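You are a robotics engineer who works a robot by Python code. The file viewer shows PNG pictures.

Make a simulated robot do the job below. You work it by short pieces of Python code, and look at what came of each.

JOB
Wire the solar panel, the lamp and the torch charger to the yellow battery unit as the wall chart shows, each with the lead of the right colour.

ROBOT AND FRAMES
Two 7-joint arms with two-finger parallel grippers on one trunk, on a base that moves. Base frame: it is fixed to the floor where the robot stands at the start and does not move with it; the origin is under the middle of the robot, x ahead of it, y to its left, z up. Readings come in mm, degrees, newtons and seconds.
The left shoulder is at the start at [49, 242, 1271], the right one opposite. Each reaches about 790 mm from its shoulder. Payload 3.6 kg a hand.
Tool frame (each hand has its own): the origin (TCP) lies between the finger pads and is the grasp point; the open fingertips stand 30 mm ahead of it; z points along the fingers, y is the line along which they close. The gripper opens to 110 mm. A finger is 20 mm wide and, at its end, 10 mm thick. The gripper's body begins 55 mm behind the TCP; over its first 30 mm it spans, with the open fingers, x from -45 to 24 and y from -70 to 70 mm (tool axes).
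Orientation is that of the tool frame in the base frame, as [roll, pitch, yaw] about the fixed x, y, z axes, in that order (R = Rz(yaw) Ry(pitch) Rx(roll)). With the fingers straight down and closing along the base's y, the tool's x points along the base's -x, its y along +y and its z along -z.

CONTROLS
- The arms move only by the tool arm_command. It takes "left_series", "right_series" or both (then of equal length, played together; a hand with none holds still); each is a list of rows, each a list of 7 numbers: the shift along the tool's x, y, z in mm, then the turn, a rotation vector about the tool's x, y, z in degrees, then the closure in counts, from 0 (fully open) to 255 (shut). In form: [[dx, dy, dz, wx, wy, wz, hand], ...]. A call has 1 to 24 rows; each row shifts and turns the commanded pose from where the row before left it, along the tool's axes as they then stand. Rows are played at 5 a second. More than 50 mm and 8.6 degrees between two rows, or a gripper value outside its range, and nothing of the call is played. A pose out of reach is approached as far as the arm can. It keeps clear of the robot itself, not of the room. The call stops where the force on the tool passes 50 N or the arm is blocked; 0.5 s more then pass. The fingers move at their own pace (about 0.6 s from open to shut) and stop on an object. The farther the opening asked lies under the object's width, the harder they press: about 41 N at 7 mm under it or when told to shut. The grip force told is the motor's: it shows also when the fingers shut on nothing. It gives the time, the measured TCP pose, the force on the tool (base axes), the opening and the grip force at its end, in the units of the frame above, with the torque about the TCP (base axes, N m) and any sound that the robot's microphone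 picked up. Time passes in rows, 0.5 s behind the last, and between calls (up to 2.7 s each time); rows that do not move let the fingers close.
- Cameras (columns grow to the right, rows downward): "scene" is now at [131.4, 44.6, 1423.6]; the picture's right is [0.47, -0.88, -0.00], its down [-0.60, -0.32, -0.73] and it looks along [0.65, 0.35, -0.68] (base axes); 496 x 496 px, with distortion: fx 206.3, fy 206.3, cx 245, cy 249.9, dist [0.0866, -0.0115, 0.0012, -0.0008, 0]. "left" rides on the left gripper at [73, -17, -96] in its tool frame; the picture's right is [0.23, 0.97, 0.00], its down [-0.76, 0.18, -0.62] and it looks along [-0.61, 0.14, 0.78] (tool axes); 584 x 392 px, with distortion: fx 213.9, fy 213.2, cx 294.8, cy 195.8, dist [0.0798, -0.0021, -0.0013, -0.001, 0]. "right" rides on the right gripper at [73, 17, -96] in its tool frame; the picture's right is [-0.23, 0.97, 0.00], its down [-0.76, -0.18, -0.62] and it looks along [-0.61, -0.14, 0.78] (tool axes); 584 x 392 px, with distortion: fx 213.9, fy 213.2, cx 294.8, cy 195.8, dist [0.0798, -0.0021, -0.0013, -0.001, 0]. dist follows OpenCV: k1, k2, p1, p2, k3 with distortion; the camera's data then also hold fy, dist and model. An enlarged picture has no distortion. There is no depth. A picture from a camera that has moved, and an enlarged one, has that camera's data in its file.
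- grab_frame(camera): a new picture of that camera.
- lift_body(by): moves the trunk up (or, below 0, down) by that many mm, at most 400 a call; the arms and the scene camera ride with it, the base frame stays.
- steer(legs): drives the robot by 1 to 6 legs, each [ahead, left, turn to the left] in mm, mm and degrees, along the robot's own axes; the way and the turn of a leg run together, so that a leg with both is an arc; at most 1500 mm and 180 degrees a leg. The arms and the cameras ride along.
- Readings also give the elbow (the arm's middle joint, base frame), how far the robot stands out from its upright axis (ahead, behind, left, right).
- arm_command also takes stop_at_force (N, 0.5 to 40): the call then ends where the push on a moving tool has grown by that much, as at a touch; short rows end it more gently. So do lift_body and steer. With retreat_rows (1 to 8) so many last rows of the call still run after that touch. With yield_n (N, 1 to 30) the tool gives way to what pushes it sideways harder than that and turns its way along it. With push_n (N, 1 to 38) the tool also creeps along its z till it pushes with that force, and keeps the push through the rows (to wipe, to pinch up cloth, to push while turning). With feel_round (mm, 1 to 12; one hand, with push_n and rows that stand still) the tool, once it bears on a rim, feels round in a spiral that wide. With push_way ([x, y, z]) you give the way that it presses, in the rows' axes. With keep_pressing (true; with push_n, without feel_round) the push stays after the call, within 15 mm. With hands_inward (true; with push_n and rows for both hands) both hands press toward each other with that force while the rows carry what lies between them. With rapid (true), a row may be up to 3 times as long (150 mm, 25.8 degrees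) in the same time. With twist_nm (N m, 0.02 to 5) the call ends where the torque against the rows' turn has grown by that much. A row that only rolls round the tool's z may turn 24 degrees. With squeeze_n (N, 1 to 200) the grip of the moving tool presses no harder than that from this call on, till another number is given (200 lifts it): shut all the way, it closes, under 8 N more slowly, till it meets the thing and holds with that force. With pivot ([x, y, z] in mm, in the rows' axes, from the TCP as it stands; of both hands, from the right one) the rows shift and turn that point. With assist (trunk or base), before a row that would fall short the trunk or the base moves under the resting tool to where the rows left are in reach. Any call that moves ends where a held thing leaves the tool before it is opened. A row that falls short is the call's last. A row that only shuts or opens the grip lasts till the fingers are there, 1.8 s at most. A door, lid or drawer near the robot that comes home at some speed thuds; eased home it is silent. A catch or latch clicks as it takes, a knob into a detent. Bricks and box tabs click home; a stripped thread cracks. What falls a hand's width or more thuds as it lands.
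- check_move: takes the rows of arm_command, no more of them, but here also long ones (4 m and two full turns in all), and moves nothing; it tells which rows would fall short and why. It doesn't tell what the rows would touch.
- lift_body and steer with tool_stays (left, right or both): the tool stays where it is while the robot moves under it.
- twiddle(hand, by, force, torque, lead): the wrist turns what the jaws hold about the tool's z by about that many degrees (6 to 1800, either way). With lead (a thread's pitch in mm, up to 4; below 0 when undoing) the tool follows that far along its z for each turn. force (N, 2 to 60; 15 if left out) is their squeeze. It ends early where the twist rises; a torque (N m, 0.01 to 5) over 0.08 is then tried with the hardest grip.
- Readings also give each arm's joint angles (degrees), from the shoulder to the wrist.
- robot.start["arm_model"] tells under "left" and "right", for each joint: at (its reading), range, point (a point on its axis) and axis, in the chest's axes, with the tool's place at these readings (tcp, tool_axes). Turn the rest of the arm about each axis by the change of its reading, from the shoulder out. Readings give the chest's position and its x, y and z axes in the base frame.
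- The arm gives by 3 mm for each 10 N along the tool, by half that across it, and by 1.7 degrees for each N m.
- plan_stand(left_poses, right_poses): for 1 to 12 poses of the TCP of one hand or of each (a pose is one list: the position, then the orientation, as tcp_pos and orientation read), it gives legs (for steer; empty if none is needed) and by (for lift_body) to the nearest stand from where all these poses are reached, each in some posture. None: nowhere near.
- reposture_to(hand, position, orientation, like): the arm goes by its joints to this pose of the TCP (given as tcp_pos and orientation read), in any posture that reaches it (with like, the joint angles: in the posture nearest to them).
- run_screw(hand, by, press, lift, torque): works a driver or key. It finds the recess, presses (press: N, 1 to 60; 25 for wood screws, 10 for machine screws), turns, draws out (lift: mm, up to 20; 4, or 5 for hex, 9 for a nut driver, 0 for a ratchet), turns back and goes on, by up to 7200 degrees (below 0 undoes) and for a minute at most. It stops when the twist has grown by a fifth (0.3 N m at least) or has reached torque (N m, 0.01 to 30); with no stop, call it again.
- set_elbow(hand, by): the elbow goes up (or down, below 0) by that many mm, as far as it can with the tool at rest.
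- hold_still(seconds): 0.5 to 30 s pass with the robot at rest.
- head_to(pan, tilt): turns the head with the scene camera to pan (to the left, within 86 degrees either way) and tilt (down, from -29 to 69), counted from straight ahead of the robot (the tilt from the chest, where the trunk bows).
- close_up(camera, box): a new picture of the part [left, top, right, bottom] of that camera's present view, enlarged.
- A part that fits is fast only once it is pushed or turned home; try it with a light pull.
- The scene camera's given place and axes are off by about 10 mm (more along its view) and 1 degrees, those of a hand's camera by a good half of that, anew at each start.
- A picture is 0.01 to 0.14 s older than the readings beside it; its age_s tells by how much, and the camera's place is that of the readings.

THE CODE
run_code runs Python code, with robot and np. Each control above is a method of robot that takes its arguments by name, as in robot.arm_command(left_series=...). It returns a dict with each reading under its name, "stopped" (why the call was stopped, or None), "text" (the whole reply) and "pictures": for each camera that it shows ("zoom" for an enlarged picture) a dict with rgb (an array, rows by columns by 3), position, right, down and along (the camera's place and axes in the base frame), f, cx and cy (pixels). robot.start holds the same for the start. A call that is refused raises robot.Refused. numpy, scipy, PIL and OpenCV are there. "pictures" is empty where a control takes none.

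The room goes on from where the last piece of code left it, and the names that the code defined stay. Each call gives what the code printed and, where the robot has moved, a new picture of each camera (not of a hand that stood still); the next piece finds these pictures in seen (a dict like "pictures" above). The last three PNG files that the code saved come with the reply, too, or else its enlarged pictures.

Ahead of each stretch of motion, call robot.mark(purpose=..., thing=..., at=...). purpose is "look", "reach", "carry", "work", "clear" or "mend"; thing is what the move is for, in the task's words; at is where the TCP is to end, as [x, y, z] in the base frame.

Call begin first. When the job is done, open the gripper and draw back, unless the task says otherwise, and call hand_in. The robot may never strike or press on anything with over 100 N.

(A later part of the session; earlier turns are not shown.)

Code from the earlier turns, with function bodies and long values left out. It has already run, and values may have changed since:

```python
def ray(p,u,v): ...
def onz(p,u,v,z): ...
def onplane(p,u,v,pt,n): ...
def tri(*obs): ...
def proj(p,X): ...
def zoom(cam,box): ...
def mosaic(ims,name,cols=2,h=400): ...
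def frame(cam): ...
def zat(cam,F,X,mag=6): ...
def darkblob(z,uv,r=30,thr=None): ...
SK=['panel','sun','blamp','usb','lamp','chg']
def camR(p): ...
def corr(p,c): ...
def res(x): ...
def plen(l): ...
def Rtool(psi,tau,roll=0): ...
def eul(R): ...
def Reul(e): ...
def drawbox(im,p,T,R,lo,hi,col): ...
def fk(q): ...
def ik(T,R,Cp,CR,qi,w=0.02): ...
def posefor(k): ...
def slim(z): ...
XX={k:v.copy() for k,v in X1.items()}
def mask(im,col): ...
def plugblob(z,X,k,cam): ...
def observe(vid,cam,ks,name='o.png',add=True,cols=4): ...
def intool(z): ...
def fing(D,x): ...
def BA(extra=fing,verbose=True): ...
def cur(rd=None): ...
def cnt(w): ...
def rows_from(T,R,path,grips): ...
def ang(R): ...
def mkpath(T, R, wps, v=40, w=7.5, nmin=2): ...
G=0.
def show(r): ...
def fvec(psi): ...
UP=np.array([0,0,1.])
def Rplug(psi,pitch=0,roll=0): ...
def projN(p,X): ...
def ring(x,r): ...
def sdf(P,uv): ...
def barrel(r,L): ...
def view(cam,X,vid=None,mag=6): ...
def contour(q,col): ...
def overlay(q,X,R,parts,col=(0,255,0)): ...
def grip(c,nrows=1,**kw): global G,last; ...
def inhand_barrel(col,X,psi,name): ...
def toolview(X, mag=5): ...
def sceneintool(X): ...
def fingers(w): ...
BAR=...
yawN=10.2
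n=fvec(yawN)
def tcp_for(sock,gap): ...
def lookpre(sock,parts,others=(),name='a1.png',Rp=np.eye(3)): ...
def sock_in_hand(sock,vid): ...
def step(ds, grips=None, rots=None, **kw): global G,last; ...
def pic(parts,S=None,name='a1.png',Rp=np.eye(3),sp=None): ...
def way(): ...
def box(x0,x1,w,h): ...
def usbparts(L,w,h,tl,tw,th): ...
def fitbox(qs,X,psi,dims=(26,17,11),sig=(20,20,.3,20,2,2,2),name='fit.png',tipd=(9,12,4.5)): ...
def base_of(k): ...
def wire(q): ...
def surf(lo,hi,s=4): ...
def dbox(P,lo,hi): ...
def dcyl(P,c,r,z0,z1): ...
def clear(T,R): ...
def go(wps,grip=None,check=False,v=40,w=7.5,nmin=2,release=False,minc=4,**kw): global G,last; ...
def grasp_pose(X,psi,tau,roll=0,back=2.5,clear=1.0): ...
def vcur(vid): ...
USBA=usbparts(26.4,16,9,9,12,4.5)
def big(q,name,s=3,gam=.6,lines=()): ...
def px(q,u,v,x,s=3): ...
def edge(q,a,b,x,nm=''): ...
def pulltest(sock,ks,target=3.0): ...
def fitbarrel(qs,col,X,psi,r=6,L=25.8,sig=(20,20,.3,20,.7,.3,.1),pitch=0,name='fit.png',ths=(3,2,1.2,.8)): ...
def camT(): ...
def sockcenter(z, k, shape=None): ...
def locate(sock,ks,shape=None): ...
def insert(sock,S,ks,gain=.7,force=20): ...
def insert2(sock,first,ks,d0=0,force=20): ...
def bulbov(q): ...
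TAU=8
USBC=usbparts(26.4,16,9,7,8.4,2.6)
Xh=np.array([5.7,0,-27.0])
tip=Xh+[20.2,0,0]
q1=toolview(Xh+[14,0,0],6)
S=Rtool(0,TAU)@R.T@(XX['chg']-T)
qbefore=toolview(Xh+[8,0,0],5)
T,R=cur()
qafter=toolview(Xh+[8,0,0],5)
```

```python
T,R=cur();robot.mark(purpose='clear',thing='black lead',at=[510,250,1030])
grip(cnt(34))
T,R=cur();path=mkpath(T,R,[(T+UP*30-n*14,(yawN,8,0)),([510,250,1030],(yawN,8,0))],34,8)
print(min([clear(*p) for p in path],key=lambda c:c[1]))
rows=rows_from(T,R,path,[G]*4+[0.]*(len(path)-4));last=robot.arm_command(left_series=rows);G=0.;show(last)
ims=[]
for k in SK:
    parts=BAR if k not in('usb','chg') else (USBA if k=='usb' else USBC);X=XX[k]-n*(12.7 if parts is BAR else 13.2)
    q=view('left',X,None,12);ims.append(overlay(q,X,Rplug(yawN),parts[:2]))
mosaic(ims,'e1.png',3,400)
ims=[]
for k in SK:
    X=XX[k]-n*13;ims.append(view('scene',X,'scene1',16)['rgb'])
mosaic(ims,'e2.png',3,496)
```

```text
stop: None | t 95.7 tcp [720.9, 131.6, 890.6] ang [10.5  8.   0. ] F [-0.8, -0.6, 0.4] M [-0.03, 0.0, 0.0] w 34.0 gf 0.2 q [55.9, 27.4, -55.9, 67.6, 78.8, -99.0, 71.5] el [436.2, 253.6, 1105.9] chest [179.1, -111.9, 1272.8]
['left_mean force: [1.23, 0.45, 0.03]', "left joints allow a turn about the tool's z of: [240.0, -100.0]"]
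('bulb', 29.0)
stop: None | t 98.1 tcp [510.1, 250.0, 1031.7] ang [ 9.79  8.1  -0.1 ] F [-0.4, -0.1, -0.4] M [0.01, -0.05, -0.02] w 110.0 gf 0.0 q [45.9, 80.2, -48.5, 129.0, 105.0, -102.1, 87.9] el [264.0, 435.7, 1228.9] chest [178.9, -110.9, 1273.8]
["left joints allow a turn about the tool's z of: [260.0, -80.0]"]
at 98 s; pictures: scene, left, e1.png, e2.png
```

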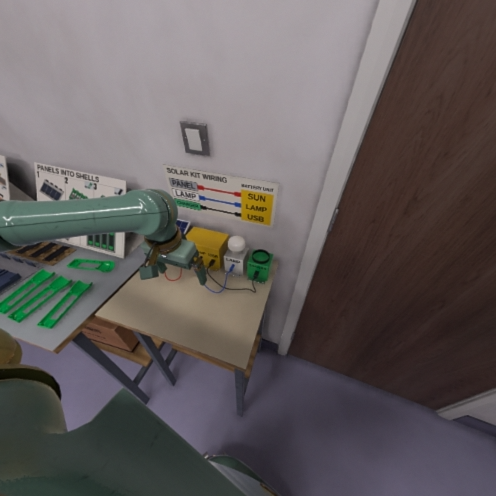

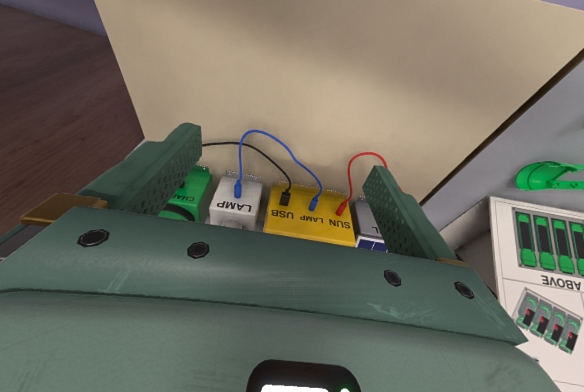

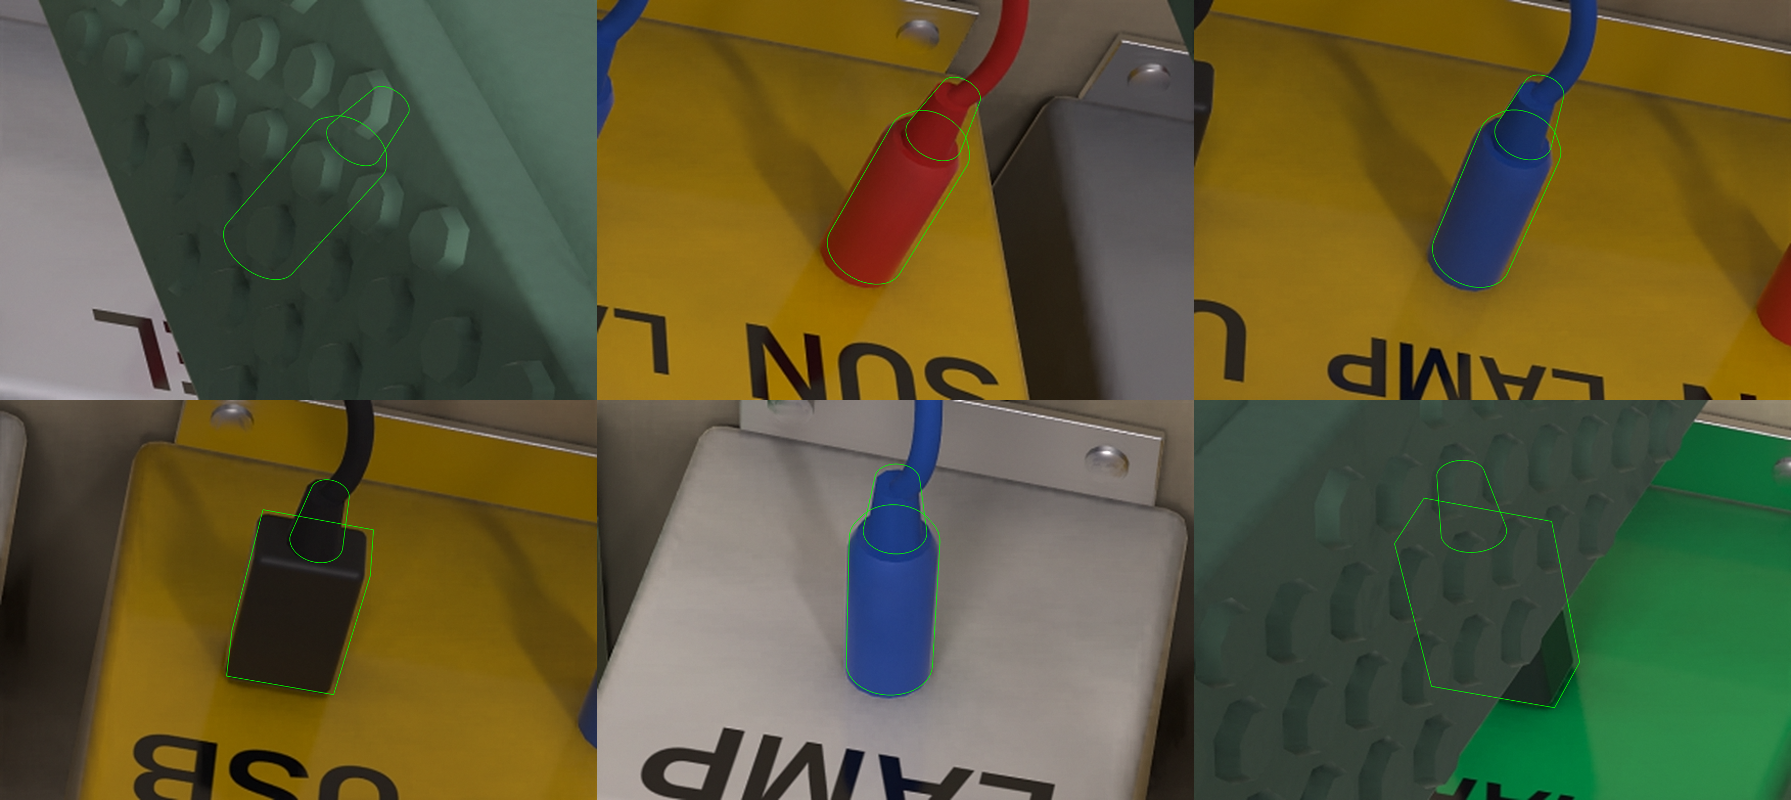

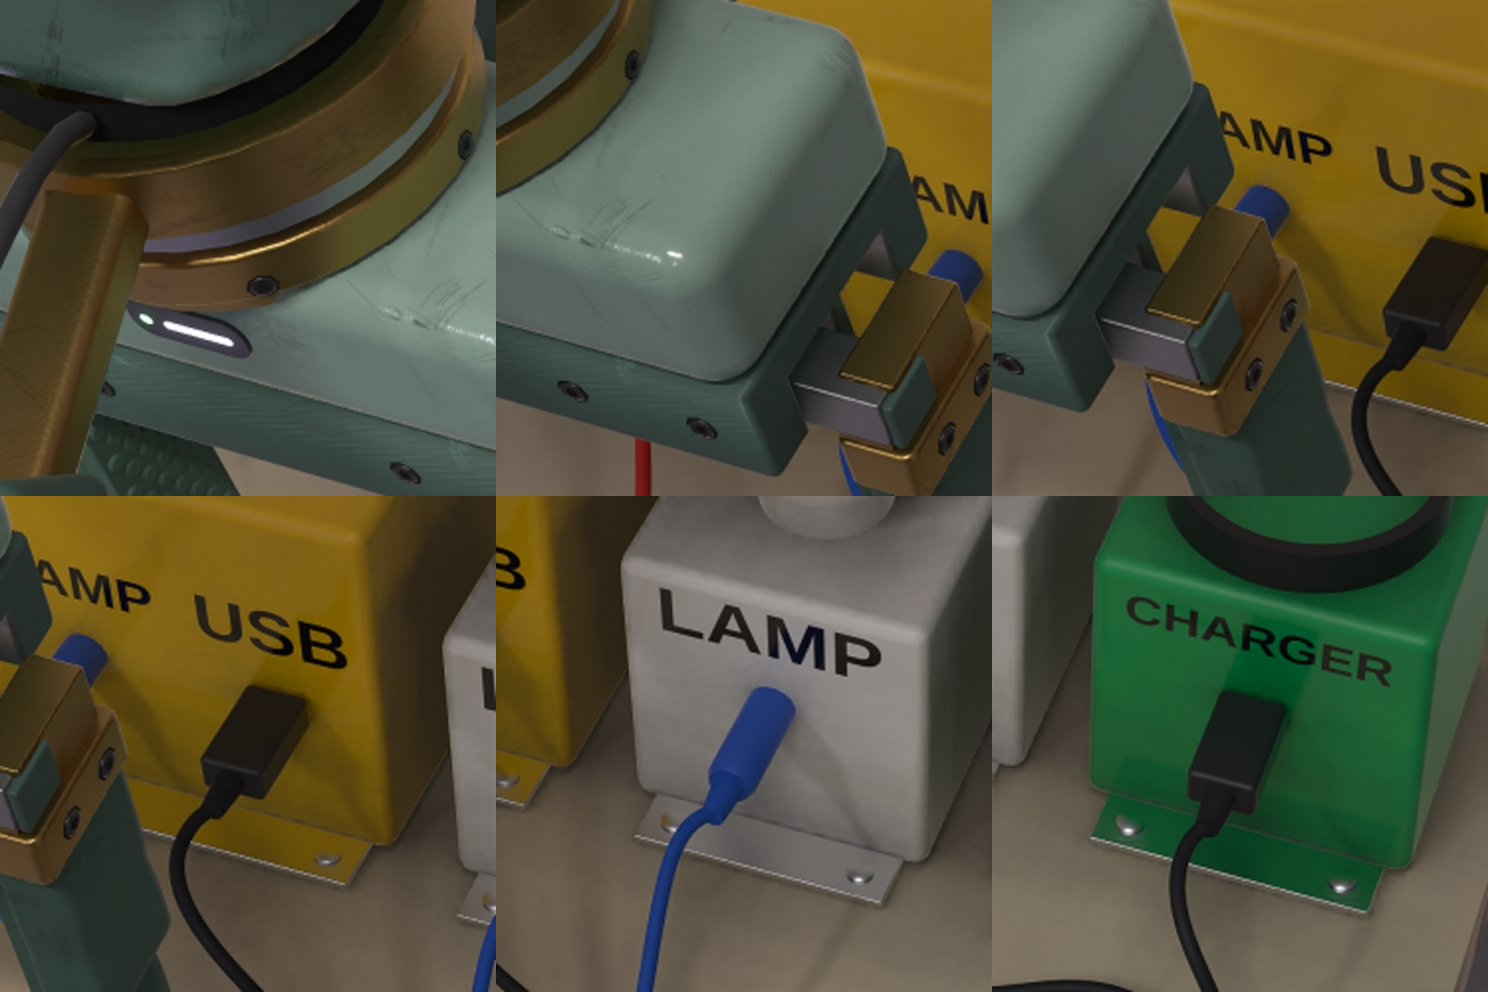

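Request:
hand_in()

```text
Handed in.
```

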